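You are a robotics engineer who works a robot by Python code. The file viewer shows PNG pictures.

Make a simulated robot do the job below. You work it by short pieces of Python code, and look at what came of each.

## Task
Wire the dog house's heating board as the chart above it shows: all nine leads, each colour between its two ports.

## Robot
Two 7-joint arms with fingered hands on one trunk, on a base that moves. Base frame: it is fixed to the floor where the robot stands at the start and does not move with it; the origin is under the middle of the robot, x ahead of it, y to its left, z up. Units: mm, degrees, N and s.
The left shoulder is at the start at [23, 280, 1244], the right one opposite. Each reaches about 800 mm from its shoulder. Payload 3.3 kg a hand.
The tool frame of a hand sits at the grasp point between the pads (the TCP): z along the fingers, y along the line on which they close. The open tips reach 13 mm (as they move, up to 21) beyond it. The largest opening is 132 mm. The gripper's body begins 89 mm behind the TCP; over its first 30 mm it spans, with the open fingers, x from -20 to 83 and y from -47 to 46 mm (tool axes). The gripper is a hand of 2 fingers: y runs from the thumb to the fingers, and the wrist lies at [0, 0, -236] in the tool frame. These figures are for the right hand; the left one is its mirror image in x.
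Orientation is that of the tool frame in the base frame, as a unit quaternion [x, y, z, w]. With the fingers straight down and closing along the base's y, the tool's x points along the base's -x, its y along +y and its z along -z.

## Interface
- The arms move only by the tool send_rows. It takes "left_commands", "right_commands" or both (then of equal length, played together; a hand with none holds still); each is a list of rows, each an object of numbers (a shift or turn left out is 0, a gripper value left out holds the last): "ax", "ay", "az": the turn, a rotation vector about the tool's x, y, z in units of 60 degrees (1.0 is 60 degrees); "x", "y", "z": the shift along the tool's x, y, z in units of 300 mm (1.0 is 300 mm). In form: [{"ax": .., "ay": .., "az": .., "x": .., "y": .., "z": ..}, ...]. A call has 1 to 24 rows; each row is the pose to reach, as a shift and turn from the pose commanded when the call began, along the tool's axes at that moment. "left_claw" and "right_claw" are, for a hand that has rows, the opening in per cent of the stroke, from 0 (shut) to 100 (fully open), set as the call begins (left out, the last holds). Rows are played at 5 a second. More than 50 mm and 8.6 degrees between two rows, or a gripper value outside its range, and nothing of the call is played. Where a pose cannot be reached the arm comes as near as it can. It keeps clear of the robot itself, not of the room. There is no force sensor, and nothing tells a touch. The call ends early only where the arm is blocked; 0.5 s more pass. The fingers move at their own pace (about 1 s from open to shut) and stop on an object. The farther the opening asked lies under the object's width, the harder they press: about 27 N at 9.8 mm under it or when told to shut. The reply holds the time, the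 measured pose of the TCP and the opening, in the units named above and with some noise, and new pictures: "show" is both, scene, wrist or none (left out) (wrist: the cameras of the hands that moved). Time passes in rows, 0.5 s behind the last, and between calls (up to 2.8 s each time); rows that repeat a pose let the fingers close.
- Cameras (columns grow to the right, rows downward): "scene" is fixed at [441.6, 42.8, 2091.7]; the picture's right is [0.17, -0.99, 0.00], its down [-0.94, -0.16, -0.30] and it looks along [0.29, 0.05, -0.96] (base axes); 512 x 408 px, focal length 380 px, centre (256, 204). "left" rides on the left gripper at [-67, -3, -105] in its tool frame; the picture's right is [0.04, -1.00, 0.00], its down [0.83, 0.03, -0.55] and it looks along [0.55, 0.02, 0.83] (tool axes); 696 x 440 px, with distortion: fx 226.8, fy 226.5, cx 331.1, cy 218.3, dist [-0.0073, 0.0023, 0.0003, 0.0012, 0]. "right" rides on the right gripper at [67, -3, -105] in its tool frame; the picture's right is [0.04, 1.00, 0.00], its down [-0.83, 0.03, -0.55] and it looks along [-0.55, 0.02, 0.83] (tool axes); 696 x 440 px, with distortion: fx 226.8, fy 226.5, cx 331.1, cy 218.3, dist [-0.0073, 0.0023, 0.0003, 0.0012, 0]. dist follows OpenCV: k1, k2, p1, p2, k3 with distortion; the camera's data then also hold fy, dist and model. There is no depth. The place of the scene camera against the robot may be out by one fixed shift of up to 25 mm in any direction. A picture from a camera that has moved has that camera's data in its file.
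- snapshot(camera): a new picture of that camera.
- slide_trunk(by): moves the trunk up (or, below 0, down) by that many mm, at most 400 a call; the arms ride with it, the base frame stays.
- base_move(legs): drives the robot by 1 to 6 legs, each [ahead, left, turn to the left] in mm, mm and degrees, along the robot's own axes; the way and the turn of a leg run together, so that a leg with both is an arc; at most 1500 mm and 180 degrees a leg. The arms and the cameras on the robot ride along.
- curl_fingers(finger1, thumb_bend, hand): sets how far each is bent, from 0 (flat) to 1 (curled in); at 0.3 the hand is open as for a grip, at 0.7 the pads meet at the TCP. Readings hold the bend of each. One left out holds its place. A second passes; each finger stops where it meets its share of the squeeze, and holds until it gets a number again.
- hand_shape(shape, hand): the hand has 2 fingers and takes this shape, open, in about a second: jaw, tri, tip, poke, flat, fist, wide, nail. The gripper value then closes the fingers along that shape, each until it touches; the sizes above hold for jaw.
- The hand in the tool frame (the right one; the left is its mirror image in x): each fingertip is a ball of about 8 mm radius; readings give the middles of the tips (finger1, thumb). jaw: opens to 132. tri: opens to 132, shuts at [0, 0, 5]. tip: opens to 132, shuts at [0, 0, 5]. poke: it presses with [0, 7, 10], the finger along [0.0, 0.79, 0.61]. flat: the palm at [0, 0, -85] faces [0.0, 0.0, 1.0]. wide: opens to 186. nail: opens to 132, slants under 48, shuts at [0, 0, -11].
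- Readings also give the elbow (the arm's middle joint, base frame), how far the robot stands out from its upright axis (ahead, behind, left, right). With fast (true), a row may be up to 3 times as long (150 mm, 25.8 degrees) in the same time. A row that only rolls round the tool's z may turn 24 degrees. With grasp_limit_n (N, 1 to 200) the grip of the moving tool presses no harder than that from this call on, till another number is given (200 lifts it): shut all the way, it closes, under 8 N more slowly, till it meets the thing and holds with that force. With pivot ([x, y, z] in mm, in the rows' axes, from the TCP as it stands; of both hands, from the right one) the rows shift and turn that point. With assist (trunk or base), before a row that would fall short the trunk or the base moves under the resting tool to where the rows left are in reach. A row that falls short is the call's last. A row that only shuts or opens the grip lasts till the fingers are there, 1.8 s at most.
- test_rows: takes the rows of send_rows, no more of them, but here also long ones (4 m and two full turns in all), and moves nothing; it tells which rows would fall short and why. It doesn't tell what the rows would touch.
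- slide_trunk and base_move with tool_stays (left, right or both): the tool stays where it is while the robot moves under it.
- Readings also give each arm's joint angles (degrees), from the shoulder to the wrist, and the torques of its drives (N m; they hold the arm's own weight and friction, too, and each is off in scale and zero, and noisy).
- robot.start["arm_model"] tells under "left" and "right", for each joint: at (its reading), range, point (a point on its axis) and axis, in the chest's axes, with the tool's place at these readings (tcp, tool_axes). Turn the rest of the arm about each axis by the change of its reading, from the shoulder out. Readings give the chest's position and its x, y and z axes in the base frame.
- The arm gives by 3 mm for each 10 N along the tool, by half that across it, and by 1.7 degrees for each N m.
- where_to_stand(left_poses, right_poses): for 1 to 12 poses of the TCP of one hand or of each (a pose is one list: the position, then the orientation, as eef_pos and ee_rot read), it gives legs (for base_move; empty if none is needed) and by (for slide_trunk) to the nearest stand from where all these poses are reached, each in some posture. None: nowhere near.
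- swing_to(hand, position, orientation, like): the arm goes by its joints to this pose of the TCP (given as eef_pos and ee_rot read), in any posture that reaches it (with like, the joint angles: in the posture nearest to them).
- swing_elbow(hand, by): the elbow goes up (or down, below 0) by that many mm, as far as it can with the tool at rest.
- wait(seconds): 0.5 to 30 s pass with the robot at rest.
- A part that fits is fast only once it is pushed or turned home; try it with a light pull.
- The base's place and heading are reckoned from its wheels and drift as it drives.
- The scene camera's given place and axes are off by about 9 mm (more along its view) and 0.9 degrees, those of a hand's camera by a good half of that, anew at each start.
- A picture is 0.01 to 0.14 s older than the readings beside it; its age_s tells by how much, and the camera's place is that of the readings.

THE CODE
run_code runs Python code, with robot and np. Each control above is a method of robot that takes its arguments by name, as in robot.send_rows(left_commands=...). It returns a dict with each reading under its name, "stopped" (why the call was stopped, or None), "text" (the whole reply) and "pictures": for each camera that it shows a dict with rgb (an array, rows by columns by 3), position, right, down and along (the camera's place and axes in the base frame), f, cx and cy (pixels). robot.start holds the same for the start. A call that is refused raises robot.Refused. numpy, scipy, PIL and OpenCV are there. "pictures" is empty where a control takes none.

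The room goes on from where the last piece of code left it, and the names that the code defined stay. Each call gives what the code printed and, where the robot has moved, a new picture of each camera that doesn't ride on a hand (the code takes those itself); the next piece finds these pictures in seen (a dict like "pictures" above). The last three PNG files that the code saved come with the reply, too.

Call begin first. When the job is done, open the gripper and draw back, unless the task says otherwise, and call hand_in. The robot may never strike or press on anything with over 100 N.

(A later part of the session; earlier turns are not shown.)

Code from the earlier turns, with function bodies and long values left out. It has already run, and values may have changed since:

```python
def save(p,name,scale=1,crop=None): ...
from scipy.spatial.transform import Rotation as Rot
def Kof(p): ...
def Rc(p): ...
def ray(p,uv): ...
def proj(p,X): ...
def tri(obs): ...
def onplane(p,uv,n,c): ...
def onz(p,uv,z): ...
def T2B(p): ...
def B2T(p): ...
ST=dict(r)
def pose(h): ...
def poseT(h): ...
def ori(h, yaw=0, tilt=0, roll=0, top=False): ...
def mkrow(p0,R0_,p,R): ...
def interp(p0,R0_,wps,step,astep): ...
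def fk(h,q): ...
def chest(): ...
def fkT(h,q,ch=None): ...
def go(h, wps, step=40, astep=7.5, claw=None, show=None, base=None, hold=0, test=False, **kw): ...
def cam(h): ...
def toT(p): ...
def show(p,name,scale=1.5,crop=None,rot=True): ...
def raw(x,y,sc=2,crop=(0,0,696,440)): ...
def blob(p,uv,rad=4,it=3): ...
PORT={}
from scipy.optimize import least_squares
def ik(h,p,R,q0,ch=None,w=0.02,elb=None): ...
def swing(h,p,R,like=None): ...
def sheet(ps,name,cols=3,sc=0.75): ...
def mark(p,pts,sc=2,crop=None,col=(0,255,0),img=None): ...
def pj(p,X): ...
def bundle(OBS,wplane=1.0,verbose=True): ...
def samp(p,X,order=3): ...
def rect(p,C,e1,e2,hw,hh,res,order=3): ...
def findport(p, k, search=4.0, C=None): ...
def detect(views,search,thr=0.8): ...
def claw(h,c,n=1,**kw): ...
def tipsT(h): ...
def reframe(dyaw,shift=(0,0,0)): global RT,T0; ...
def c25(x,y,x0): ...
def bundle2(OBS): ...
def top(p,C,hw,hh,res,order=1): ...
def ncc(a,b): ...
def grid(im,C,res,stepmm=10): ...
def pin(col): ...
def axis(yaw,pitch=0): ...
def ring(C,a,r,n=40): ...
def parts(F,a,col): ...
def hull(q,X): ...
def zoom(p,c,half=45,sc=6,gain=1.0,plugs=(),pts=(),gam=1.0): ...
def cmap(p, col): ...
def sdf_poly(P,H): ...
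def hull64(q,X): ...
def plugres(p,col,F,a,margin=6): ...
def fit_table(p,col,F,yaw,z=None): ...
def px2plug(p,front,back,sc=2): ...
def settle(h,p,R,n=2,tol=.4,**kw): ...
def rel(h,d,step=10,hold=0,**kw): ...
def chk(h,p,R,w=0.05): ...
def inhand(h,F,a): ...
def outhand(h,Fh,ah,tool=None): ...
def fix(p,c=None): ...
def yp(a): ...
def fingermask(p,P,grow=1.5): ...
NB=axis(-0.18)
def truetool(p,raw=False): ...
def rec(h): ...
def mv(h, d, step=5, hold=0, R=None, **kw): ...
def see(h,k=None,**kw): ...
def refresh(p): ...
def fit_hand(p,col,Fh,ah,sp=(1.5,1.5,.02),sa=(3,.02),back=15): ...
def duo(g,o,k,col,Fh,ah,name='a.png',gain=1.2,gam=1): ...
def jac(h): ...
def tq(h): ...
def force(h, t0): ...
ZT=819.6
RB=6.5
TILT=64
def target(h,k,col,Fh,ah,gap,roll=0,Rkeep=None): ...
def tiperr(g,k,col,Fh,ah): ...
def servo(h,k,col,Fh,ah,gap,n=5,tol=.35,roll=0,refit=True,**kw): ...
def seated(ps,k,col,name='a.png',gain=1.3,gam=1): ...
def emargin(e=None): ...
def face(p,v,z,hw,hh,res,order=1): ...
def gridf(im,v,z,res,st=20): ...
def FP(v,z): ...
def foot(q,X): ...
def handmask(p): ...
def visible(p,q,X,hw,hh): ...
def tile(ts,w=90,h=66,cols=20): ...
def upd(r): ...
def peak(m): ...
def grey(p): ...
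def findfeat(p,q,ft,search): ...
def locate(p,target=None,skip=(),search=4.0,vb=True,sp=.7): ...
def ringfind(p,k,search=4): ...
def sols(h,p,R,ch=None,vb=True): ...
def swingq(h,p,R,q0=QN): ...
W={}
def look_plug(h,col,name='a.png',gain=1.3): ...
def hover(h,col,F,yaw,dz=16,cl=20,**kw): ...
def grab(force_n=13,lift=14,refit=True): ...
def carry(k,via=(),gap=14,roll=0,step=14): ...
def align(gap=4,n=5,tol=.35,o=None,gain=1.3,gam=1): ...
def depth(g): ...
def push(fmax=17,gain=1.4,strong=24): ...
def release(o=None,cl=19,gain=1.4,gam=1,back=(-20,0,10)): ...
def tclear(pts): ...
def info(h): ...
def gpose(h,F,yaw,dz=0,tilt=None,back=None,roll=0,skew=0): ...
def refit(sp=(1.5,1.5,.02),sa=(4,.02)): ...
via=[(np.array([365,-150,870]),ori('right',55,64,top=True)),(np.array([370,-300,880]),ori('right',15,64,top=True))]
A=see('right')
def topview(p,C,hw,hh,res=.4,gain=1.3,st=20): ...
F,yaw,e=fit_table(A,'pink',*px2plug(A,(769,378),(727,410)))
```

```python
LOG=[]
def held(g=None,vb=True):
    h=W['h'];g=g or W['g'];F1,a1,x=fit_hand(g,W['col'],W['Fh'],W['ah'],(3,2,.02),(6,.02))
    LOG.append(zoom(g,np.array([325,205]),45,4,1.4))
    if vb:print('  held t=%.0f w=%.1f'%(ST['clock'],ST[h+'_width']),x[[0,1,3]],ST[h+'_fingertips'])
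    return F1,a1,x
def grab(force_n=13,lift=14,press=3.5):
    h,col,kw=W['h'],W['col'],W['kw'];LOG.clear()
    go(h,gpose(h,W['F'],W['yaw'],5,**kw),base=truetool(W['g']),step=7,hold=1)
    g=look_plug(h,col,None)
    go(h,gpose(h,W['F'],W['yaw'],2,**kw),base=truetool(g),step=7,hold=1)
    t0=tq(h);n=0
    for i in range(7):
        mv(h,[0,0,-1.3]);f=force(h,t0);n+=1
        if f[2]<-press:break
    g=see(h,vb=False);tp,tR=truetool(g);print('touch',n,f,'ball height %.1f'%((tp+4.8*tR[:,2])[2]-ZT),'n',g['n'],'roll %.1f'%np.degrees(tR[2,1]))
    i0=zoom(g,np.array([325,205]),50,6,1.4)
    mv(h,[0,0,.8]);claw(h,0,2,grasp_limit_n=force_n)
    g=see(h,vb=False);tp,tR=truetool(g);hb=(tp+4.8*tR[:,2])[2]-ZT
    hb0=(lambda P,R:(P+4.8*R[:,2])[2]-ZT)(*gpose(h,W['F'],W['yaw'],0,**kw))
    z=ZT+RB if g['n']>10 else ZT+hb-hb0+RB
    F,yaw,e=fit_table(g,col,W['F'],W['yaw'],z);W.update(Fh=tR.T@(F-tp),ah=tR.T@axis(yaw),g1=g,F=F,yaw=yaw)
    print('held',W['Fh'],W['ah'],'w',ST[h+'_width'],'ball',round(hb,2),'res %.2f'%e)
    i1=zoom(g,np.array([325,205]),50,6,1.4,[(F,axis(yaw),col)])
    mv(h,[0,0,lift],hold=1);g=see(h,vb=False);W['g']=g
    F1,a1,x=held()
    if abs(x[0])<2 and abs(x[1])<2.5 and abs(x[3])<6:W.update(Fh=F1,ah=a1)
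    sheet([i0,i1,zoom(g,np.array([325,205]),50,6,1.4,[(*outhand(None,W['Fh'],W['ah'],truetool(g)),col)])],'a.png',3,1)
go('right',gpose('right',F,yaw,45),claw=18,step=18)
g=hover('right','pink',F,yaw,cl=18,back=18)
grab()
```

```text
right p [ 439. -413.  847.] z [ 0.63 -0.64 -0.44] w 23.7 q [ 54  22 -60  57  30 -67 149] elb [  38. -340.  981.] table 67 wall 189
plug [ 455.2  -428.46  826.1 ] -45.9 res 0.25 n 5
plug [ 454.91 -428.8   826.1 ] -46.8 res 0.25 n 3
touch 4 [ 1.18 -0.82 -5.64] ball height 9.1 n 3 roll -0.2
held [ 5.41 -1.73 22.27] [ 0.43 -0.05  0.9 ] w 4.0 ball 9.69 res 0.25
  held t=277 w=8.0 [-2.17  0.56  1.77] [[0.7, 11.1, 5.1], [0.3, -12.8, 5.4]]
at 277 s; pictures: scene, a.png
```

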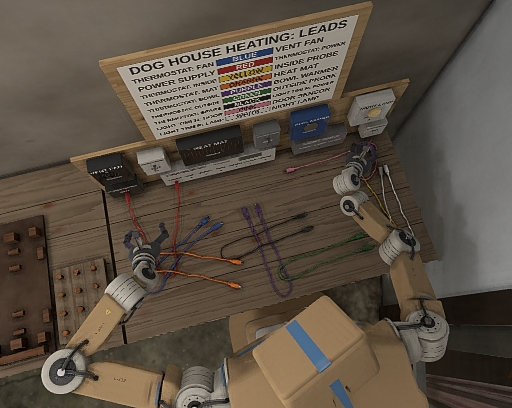

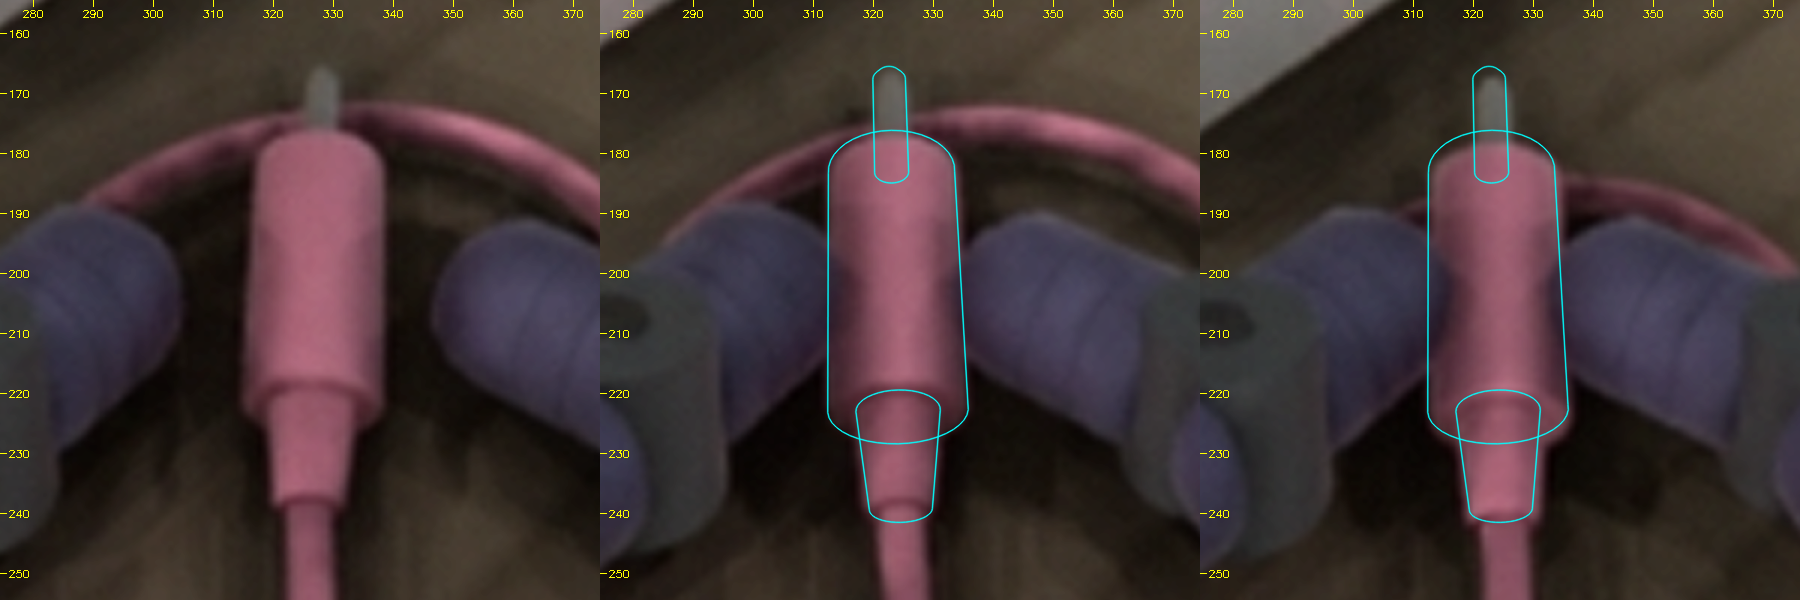

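```python
h='right'
for i in range(2):
    upd(robot.wait(seconds=2));held(see(h,vb=False))
for d in([0,0,2],[0,2,0],[-2,0,0],[0,-2,0],[0,0,-2]):
    mv(h,d,hold=1);held(see(h,vb=False))
sheet(LOG,'a.png',4,1.25)
```

```text
held t=279 w=8.0 [-2.15  0.56  1.52] [[0.7, 11.1, 5.1], [0.3, -12.8, 5.4]]
  held t=281 w=7.4 [-1.96  0.26  3.48] [[0.7, 11.1, 5.1], [0.3, -12.8, 5.4]]
  held t=282 w=7.4 [-2.01  0.12  3.52] [[0.7, 11.1, 5.1], [0.3, -12.8, 5.4]]
  held t=282 w=7.4 [-1.9   0.25  4.02] [[0.7, 11.1, 5.1], [0.3, -12.8, 5.4]]
  held t=283 w=7.4 [-1.99  0.17  4.09] [[0.7, 11.1, 5.1], [0.3, -12.8, 5.4]]
  held t=283 w=7.4 [-1.85  0.19  4.32] [[0.7, 11.1, 5.1], [0.3, -12.8, 5.4]]
  held t=284 w=7.4 [-1.9   0.15  4.24] [[0.7, 11.1, 5.1], [0.3, -12.8, 5.4]]
at 284 s; pictures: scene, a.png
```

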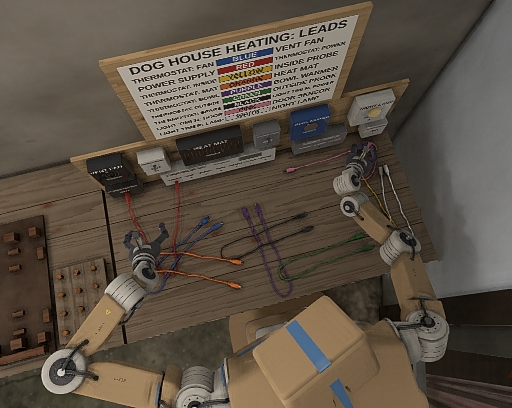

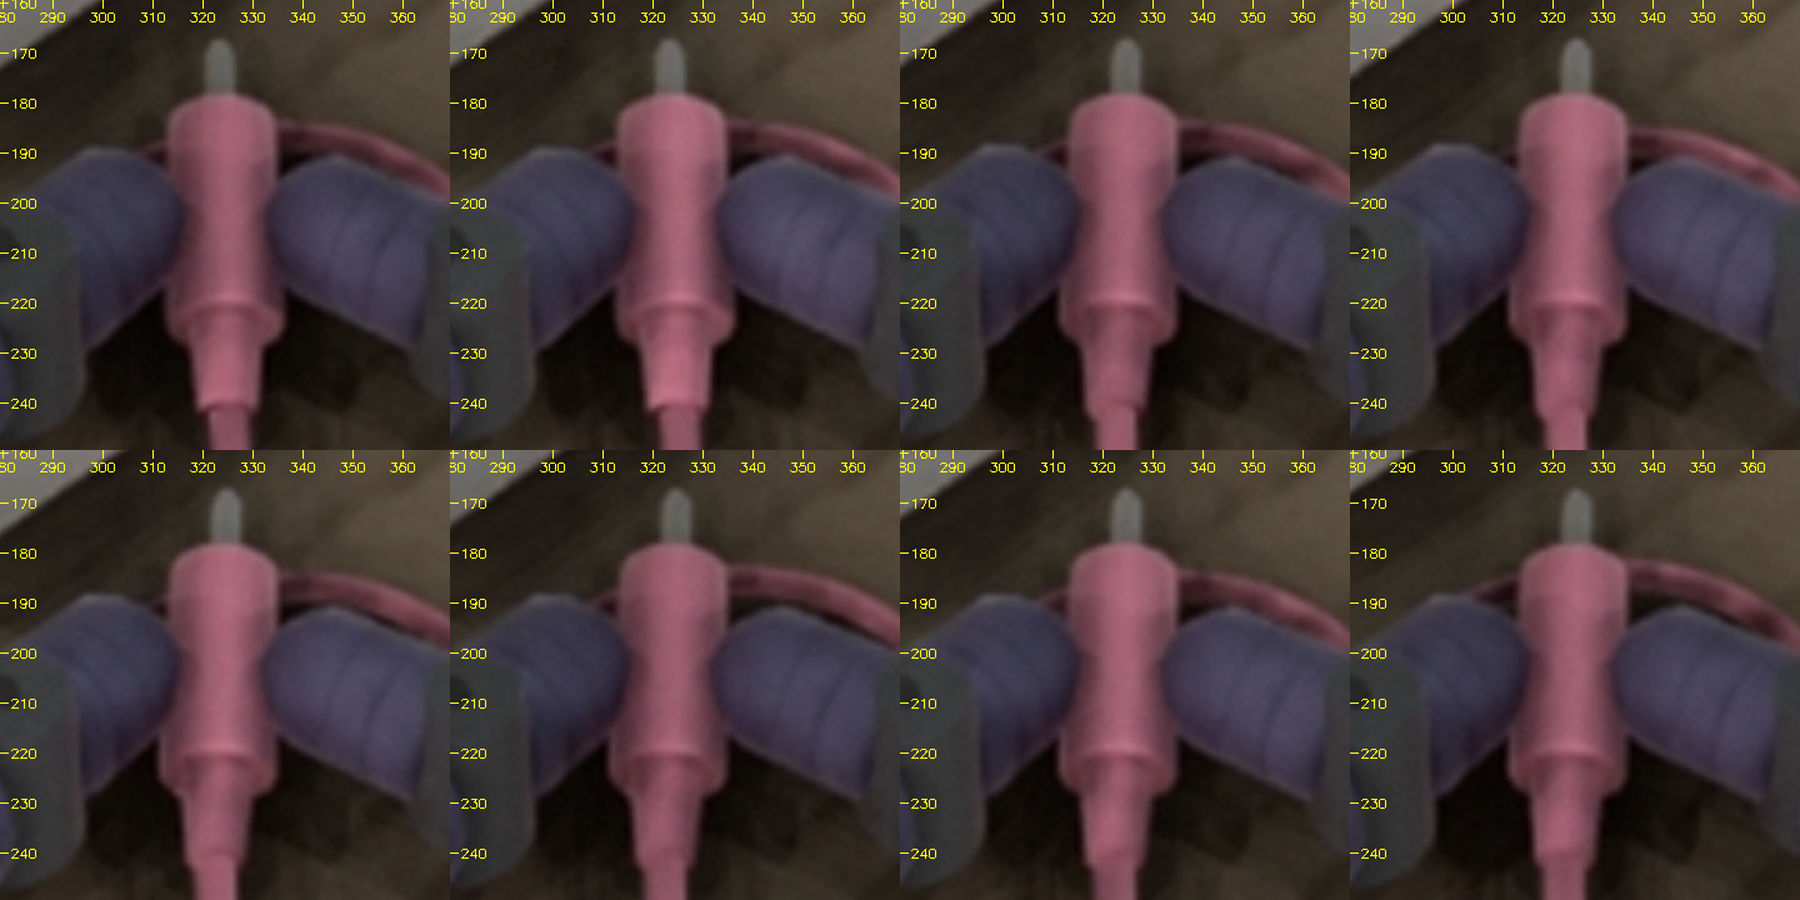

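```python
def nvec(ah):
    n=np.cross(ah,[0,1,0]);n/=np.linalg.norm(n);return n*(1 if (truetool(W['g'])[1]@n)[2]>0 else -1)
W['Fh']=W['Fh']-.9*nvec(W['ah']);W['g']=see(h,vb=False);refit();refit()
def track(g):
    F1,a1,x=held(g,False)
    if ST[W['h']+'_width']<2 or abs(x[0])>2.5 or abs(x[1])>2.5 or abs(x[3])>8:
        print('GRIP CHANGED',x,ST[W['h']+'_width']);sheet(LOG[-8:],'a.png',4,1.25);raise RuntimeError('grip')
    W.update(Fh=F1,ah=a1,g=g);return x[[0,1,3]]
def carry(k,via=(),gap=14,roll=0,step=14):
    h,col=W['h'],W['col'];W['k']=k
    P,R=target(h,k,col,W['Fh'],W['ah'],gap,roll)
    for wp in via:
        r=go(h,wp,step=step,astep=5);print(' via',track(rec(h)))
        if r.get('stopped'):info(h);raise RuntimeError('short')
    r=go(h,[(P-NB*8,R),(P,R)],step=step,astep=5,hold=1);info(h)
    if r.get('stopped'):raise RuntimeError('short')
    g=see(h,k);print(' arrived',track(g))
def align(gap=4.5,n=3,tol=.5,o=None,gain=1.3,gam=1):
    h,col,k=W['h'],W['col'],W['k'];g=W['g'];x=0
    for i in range(n+1):
        e,a=tiperr(g,k,col,W['Fh'],W['ah']);print(' servo',e,a,g['n'],x)
        if (np.hypot(e[1],e[2])<tol and abs(e[0]+gap)<1.5 and np.abs(a).max()<1.5) or i==n:break
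        P,R=target(h,k,col,W['Fh'],W['ah'],gap,Rkeep=truetool(g)[1]);tp,tR=truetool(g)
        if np.linalg.norm(P-tp)<2:P=tp+.7*(P-tp)
        go(h,(P,R),base=(tp,tR),step=4,astep=2,hold=1)
        g=see(h,None,skip=[k],vb=False);x=track(g)
    duo(g,see(o,skip=[k],vb=False) if o else None,k,col,W['Fh'],W['ah'],'b.png',gain,gam)
carry('door',[(poseT(h)[0]+[-12,3,15],None)],step=8);align(gain=1.5)
```

```text
refit [-1.36  0.17 -0.01  3.7  -0.  ]
refit [ 0.   -0.   -0.01  0.32 -0.  ]
 via [ 0.5  -0.18 -1.19]
right p [ 430. -439.  871.] z [ 0.9   0.02 -0.43] w 6.3 q [ 38  46 -25  74 -24 -20 146] elb [ -51. -454.  990.] table 106 wall 40
right loc [-0.88  0.28  0.11] [0.03 0.17 0.01] n 10 rms 0.27 [('door', array([ 0.28, -0.01]))]
 arrived [-0.09  0.31 -0.92]
 servo [-11.74   1.34   1.12] [1.83 0.04] 10 0
 servo [-6.02 -0.96 -1.33] [-0.31 -0.18] 7 [-0.63  0.02  0.06]
 servo [-4.43  0.63 -0.69] [-0.91 -0.17] 7 [-0.38  0.01  0.56]
 servo [-4.6   0.56  0.16] [0.04 0.36] 8 [-0.21  0.03  0.11]
tip-port [-4.6   0.56  0.16] yaw,pitch [0.04 0.36]
at 291 s; pictures: scene, b.png
```

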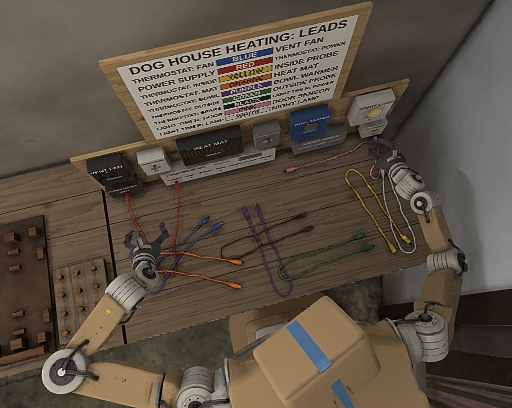

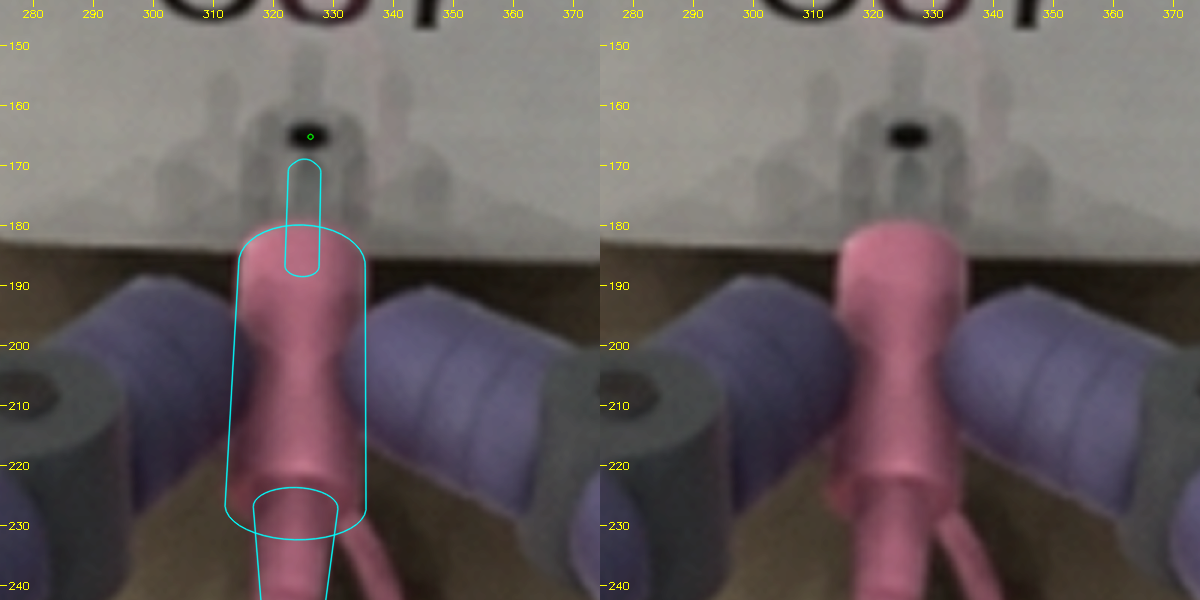

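```python
if push(gain=1.5):release(gain=1.5)
```

```text
near [-1.37 -0.03  0.81]
 near [-1.31  0.07  0.04]
 f [ 0.08 -0.12  0.08] hand [ 1.64 -0.18  0.28] plug [1.31 0.79 0.27] slip -0.3 yaw -1.6
 f [ 5.01 -0.16 -1.02] hand [ 3.7  -0.04 -0.56] plug [ 3.09  0.65 -0.57] slip -0.6 yaw -1.1
 f [ 3.43  0.14 -0.38] hand [7.22 0.12 0.17] plug [4.96 0.76 0.16] slip -2.3 yaw -0.7
 f [ 8.97  0.46 -2.74] hand [8.01 0.36 0.41] plug [5.54 0.72 0.4 ] slip -2.5 yaw -0.2
 f [10.17 -0.45 -2.16] hand [ 9.74 -0.03  1.03] plug [6.52 0.93 1.02] slip -3.2 yaw -1.0
 f [ 17.25   1.15 -14.25] hand [15.18 -1.24  6.7 ] plug [5.5  7.07 6.53] slip -9.2 yaw -10.2
STUCK
at 296 s; pictures: scene, a.png
```

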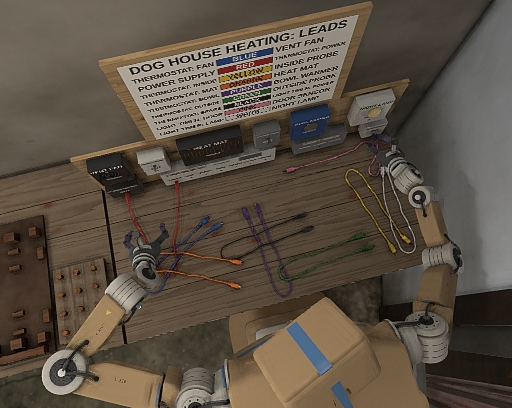

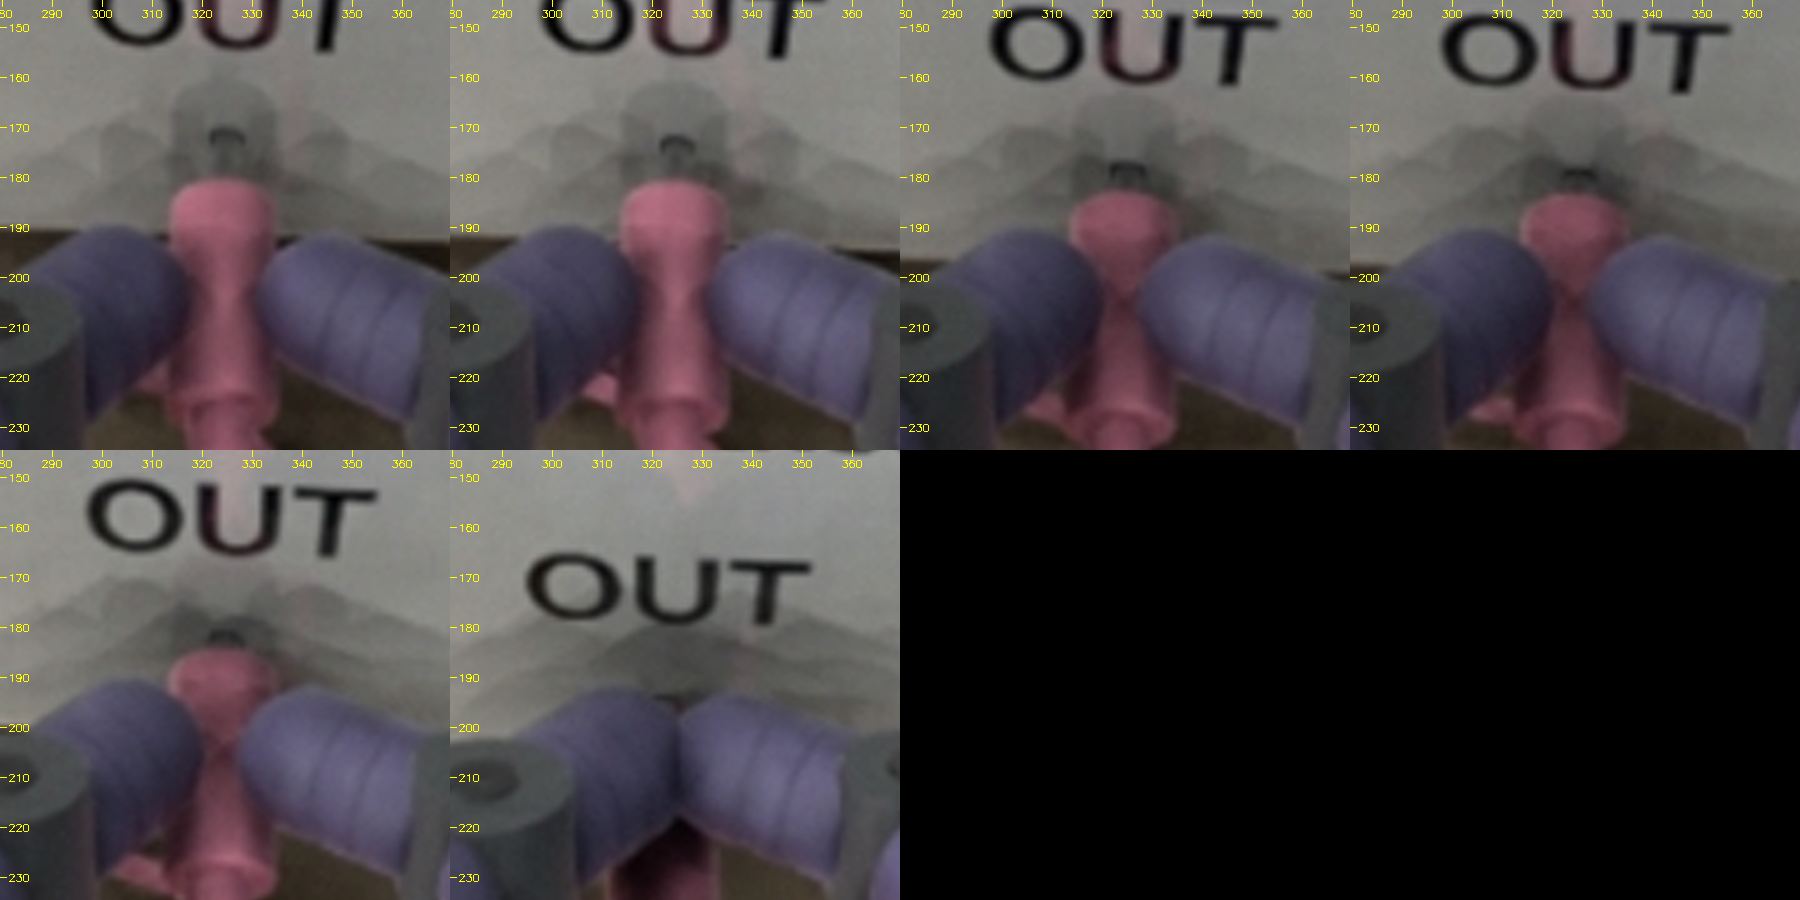

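```python
mv(h,[-5,0,4],claw=19,hold=3,step=3)
mv(h,[-10,0,4],hold=1);g=see(h,skip=['door']);W['g']=g;print(force(h,W['t0']))
def fit_port(g,k,col,d0=5):
    x=np.array([d0,0,0.]);lp=pin(col)[1]
    def mk(x):
        a=axis(x[1]-.18,x[2]);return PORT[k]-x[0]*a,a
    for mg in(8,4):
        f=plugres(g,col,*mk(x),mg);x=least_squares(lambda x:np.r_[f(*mk(x)),.3*x[1]/5,.3*x[2]/1.],x).x
    print('gap, yaw, pitch',x);return mk(x)
Fw,aw=fit_port(g,'door','pink')
sheet([zoom(g,pj(fix(g),Fw-10*aw),50,6,1.5,[(Fw,aw,'pink')]*ov,[PORT['door']]*ov) for ov in(1,0)],'a.png',2,1)
```

```text
right loc [-0.3   0.79  0.56] [0.04 0.03 0.02] n 8 rms 0.21 []
[-1.84  0.34  0.64]
gap, yaw, pitch [ 5.23 -1.5   0.2 ]
at 298 s; pictures: scene, a.png
```

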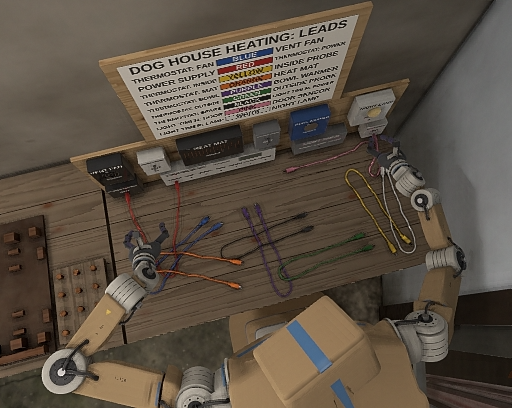

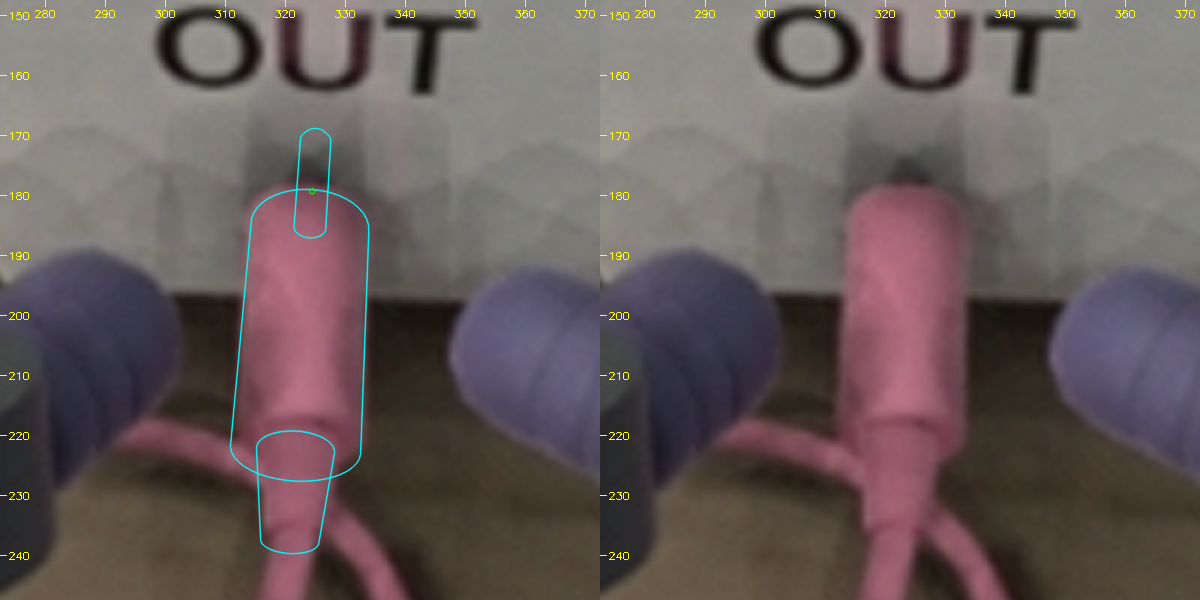

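```python
def home(gap,fmax=18,gain=1.5,dz=-.7,back=20,strong=26,roll=0):
    h,col,k=W['h'],W['col'],W['k'];g=W['g'];ims=[]
    R=ori(h,0,TILT,roll,top=True);P=PORT[k]-(gap+back)*NB-4.8*R[:,2]+[0,0,dz]
    for i in range(3):
        tp,tR=truetool(g)
        if i and np.abs(P-tp)[1:].max()<.8 and abs(P-tp)[0]<1.5:break
        go(h,(P,R),base=(tp,tR),step=5,astep=3,hold=1);g=see(h,skip=[k],vb=False)
    print('regrip off',truetool(g)[0]-P,g['n']);t0=tq(h);W['t0']=t0
    claw(h,0,3,grasp_limit_n=strong);g=see(h,skip=[k],vb=False);print('closed',force(h,t0),ST[h+'_width'])
    tp,tR=truetool(g);W.update(Fh=tR.T@(PORT[k]-gap*NB-tp),ah=tR.T@NB);W['adv']=0;lp=pin(col)[1];W['e0']=lp-gap;ok=False
    ims.append(zoom(g,np.array([325,195]),45,5,gain))
    for i in range(8):
        st=4 if i<2 else 2.5
        mv(h,NB*st+[0,0,-.1*st]);W['adv']+=st
        f=force(h,t0);g=see(h,None,skip=[k],vb=False);e,a=tiperr(g,k,col,W['Fh'],W['ah']);ed,x=depth(g)
        print(' f',f,'hand',e-[lp,0,0],'plug gap %.1f slip %.1f'%(lp-ed[0],x[0]));ims.append(zoom(g,np.array([325,195]),45,5,gain))
        if f[0]>fmax and e[0]>lp-.5:ok=True;break
        if f[0]>fmax+8 or e[0]>lp+7 or abs(e[2])>2.5:print('STOP');break
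    W['g']=g;W['e']=e;sheet(ims,'a.png',4,1);return ok
if home(4.5):release(gain=1.5)
```

```text
regrip off [ 0.45 -0.74 -0.64] 7
closed [-1.24 -0.83  0.42] 8.5
 f [ 8.   -0.29 -0.69] hand [-3.88 -0.08 -0.34] plug gap 4.7 slip -0.8
 f [11.5  -0.98 -1.16] hand [-0.68 -0.11 -0.99] plug gap 1.7 slip -1.0
 f [13.52 -0.87 -1.53] hand [ 0.96 -0.04 -1.24] plug gap -0.0 slip -0.9
 f [19.36 -0.43 -3.13] hand [ 1.46  0.2  -1.44] plug gap -0.2 slip -1.2
unloaded 7.039337439537576 [ 8.53 -0.97 -1.26]
right loc [ 0.2   0.24 -0.54] [ 0.   -0.06 -0.04] n 9 rms 0.19 []
gap estimate [ 0.31 -0.5 ]
at 307 s; pictures: scene, a.png, b.png
```

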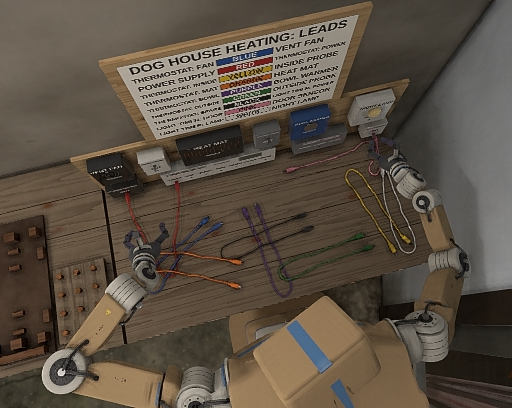

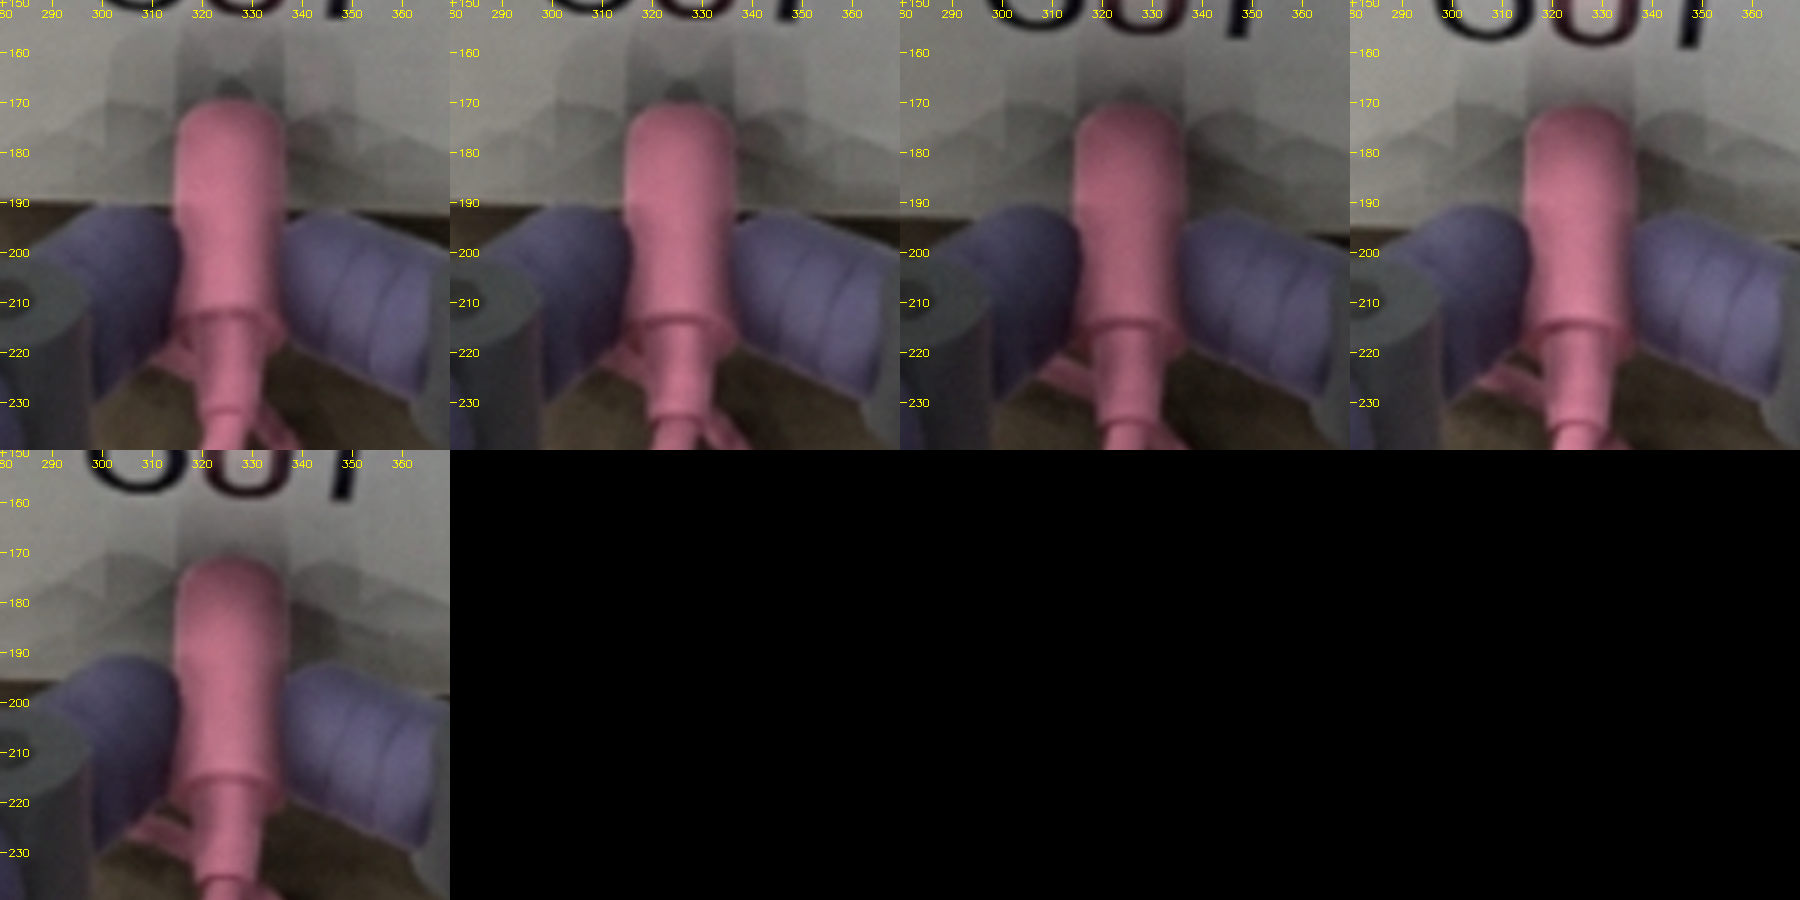

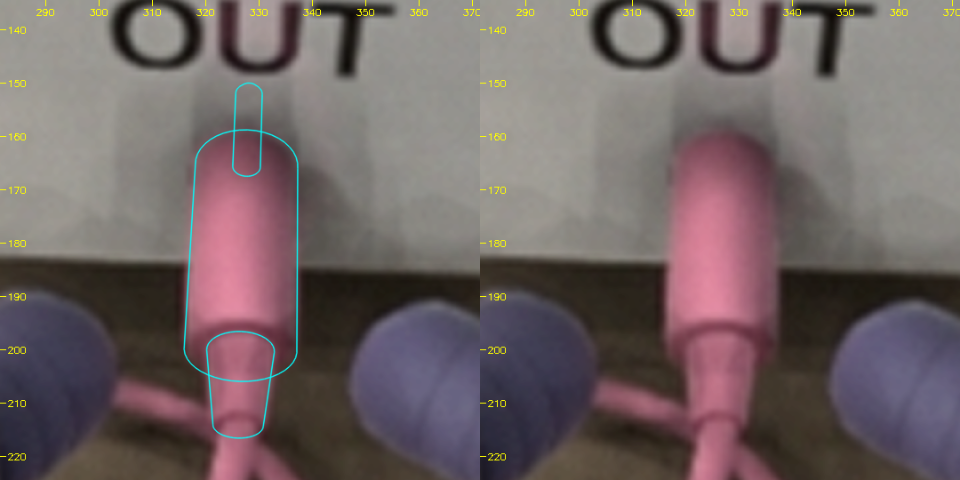

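```python
mv(h,[-30,20,45],step=15)
go(h,[(np.array([400,-280,920]),ori(h,10,62,top=True)),(np.array([400,-170,890]),ori(h,45,62,top=True))],claw=24,hold=2,step=25);info(h)
A=see(h);F,yaw,e=fit_table(A,'pink',np.array([432,-128,ZT+RB]),91);print(F,yaw,e)
sheet([zoom(A,pj(fix(A),F-12*axis(yaw)),55,6,1.3,[(F,axis(yaw),'pink')])],'a.png',1,1);show(A,'b.png',1.5,rot=False)
for sk in(-30,-36,-42):print(sk);sols(h,*gpose(h,F,yaw,0,skew=sk,back=15))
```

```text
right p [ 399. -170.  888.] z [ 0.63  0.62 -0.47] w 32.8 q [ 51  34 -34  75 -51  -7 138] elb [  11. -406.  997.] table 121 wall 113
right loc [-1.18  0.18  0.51] [ 0.06 -0.01 -0.08] n 21 rms 0.13 []
[430.58 -99.8  826.1 ] 92.52258287370792 0.1294354209741593
-30
   [  73.   12. -100.   17.  -11.   52.  157.] elb [  84. -292. 1044.] margin 15 wall 255
-36
   [  79.   19. -132.   37.   25.   32. -165.] elb [  80. -331. 1059.] margin 7 wall 215
   [ 69.  18. -68.  29. -38.  30. 129.] elb [  76. -321. 1040.] margin 27 wall 223
-42
   [  83.   23. -132.   51.   21.   19. -168.] elb [  79. -349. 1079.] margin 4 wall 196
   [ 57.  15. -26.  37. -53.  -1. 106.] elb [  56. -321.  999.] margin 31 wall 215
   [ 53.   3.  23.  31. -58. -36.  72.] elb [  53. -282.  982.] margin 26 wall 253
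   [ 65.  26. -72.  50. -26.  18. 144.] elb [  57. -358. 1026.] margin 28 wall 178
at 311 s; pictures: scene, a.png, b.png
```

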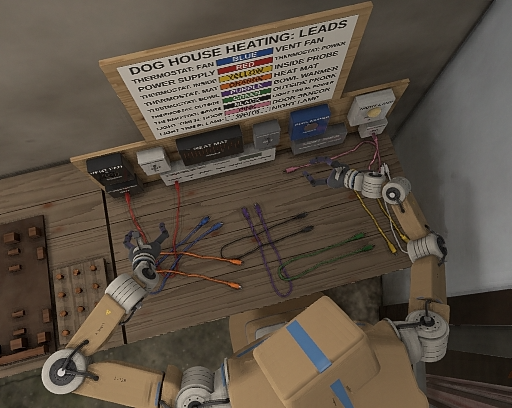

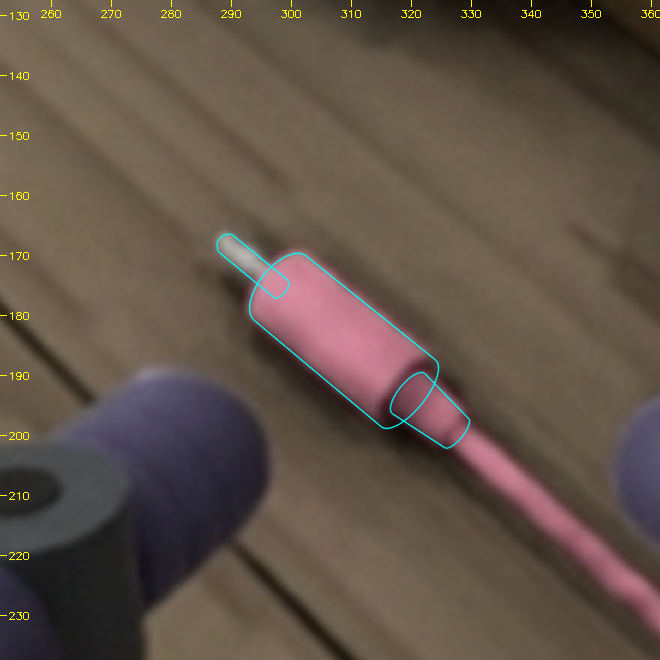

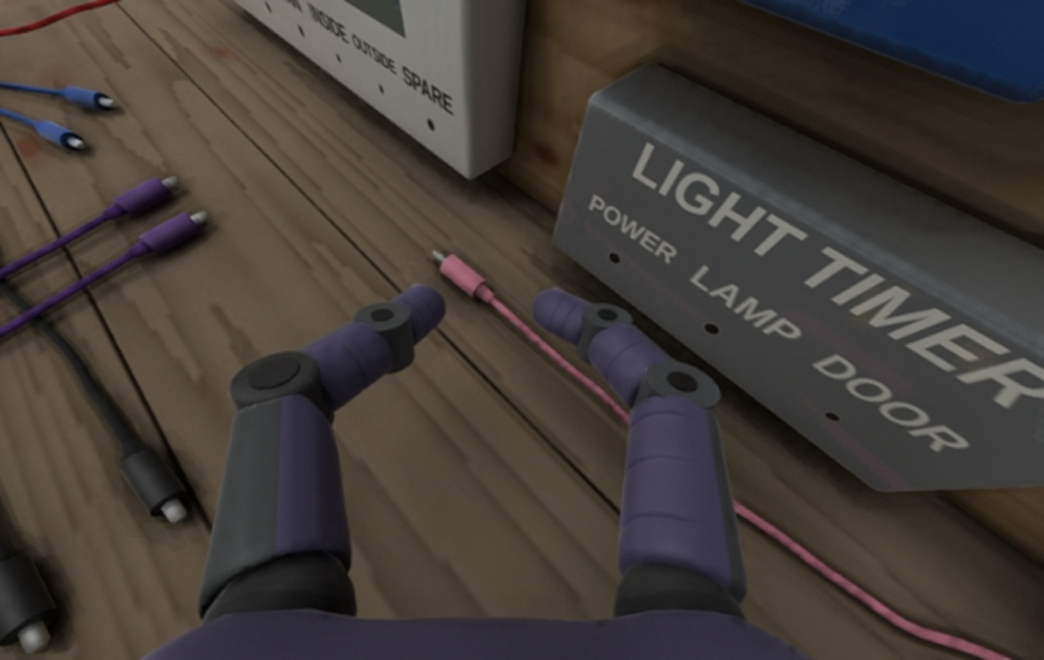

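```python
g=hover('right','pink',F,yaw,cl=24,skew=-40,back=15)
grab(force_n=9,lift=4)
def place(F,yaw,via=(),up=25,cl=24,step=14,dz=1.5):
    h=W['h'];tp,tR=truetool(W['g']);F0,a0=outhand(None,W['Fh'],W['ah'],(tp,tR));y0=yp(a0)[0];wps=[];cur=y0
    for (u,v,z,yw) in list(via)+[(F[0],F[1],dz,yaw)]:
        d=(yw-cur+180)%360-180 if not isinstance(yw,tuple) else yw[0];cur=cur+d
        R=Rot.from_euler('z',cur-y0,degrees=True).as_matrix()@tR;wps.append((np.array([u,v,ZT+RB+z])-R@W['Fh'],R))
    r=go(h,wps,base=(tp,tR),step=step,astep=6,hold=1);info(h);W['g']=rec(h);held()
    if r.get('stopped'):raise RuntimeError('short')
    claw(h,cl,2);mv(h,[0,0,up],step=12,hold=1);W.update(F=np.array([F[0],F[1],ZT+RB]),yaw=yaw)
print(yp(truetool(W['g'])[1]@W['ah']))
```

```text
right p [ 427. -117.  848.] z [ 0.55  0.71 -0.44] w 32.8 q [ 60  21 -43  45 -48   8 122] elb [  56. -345. 1014.] table 85 wall 191
plug [430.77 -99.81 826.1 ] 92.4 res 0.13 n 10
plug [430.63 -99.64 826.1 ] 92.5 res 0.14 n 6
touch 3 [ 2.01  1.35 -5.87] ball height 9.0 n 4 roll -0.3
held [ 2.65 -6.23 16.42] [ 0.37 -0.52  0.77] w 14.2 ball 9.23 res 0.18
  held t=318 w=8.9 [-1.4  -2.1  18.47] [[-0.5, 11.8, 4.7], [0.0, -13.0, 5.1]]
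[83.89 -0.38]
at 318 s; pictures: scene, a.png
```

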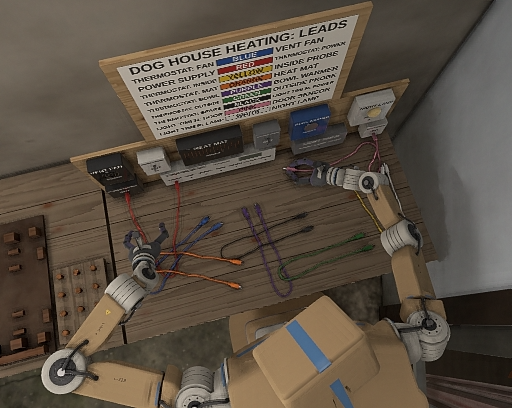

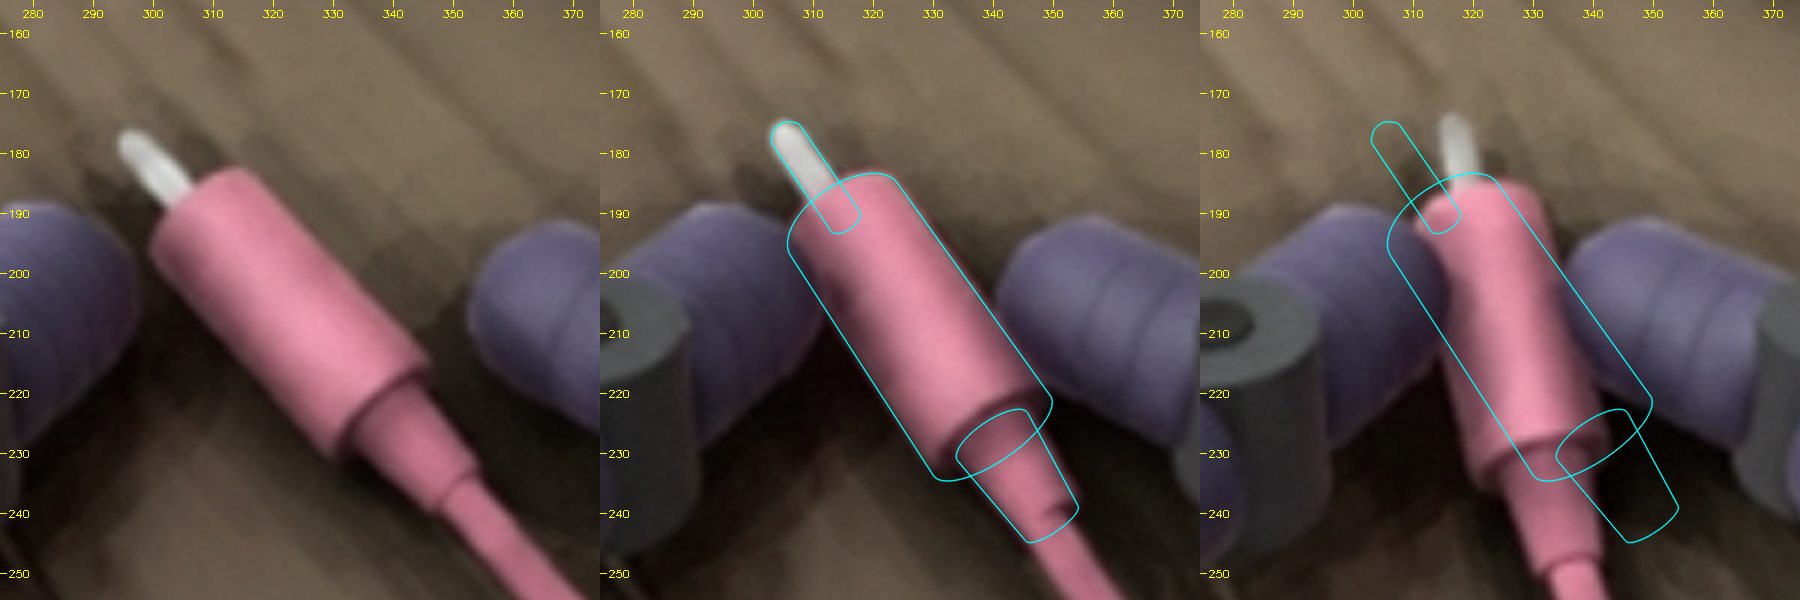

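```python
F1,a1,x=held();W.update(Fh=F1,ah=a1);refit()
place((405,-215),10,via=[(400,-140,3,50)])
look_plug(h,'pink')
```

```text
held t=318 w=8.9 [-1.4  -2.1  18.47] [[-0.5, 11.8, 4.7], [0.0, -13.0, 5.1]]
refit [-0.03  0.01 -0.01 -0.25 -0.  ]
right p [ 387. -217.  833.] z [ 0.9  -0.06 -0.44] w 8.6 q [ 28  23 -43  95  22 -52 121] elb [ -52. -349.  906.] table 33 wall 145
  held t=321 w=8.6 [0.1  0.26 1.96] [[-0.4, 12.9, 5.2], [0.0, -13.0, 5.1]]
plug [ 399.32 -194.54  826.1 ] 61.0 res 0.16 n 13
at 324 s; pictures: scene, a.png
```

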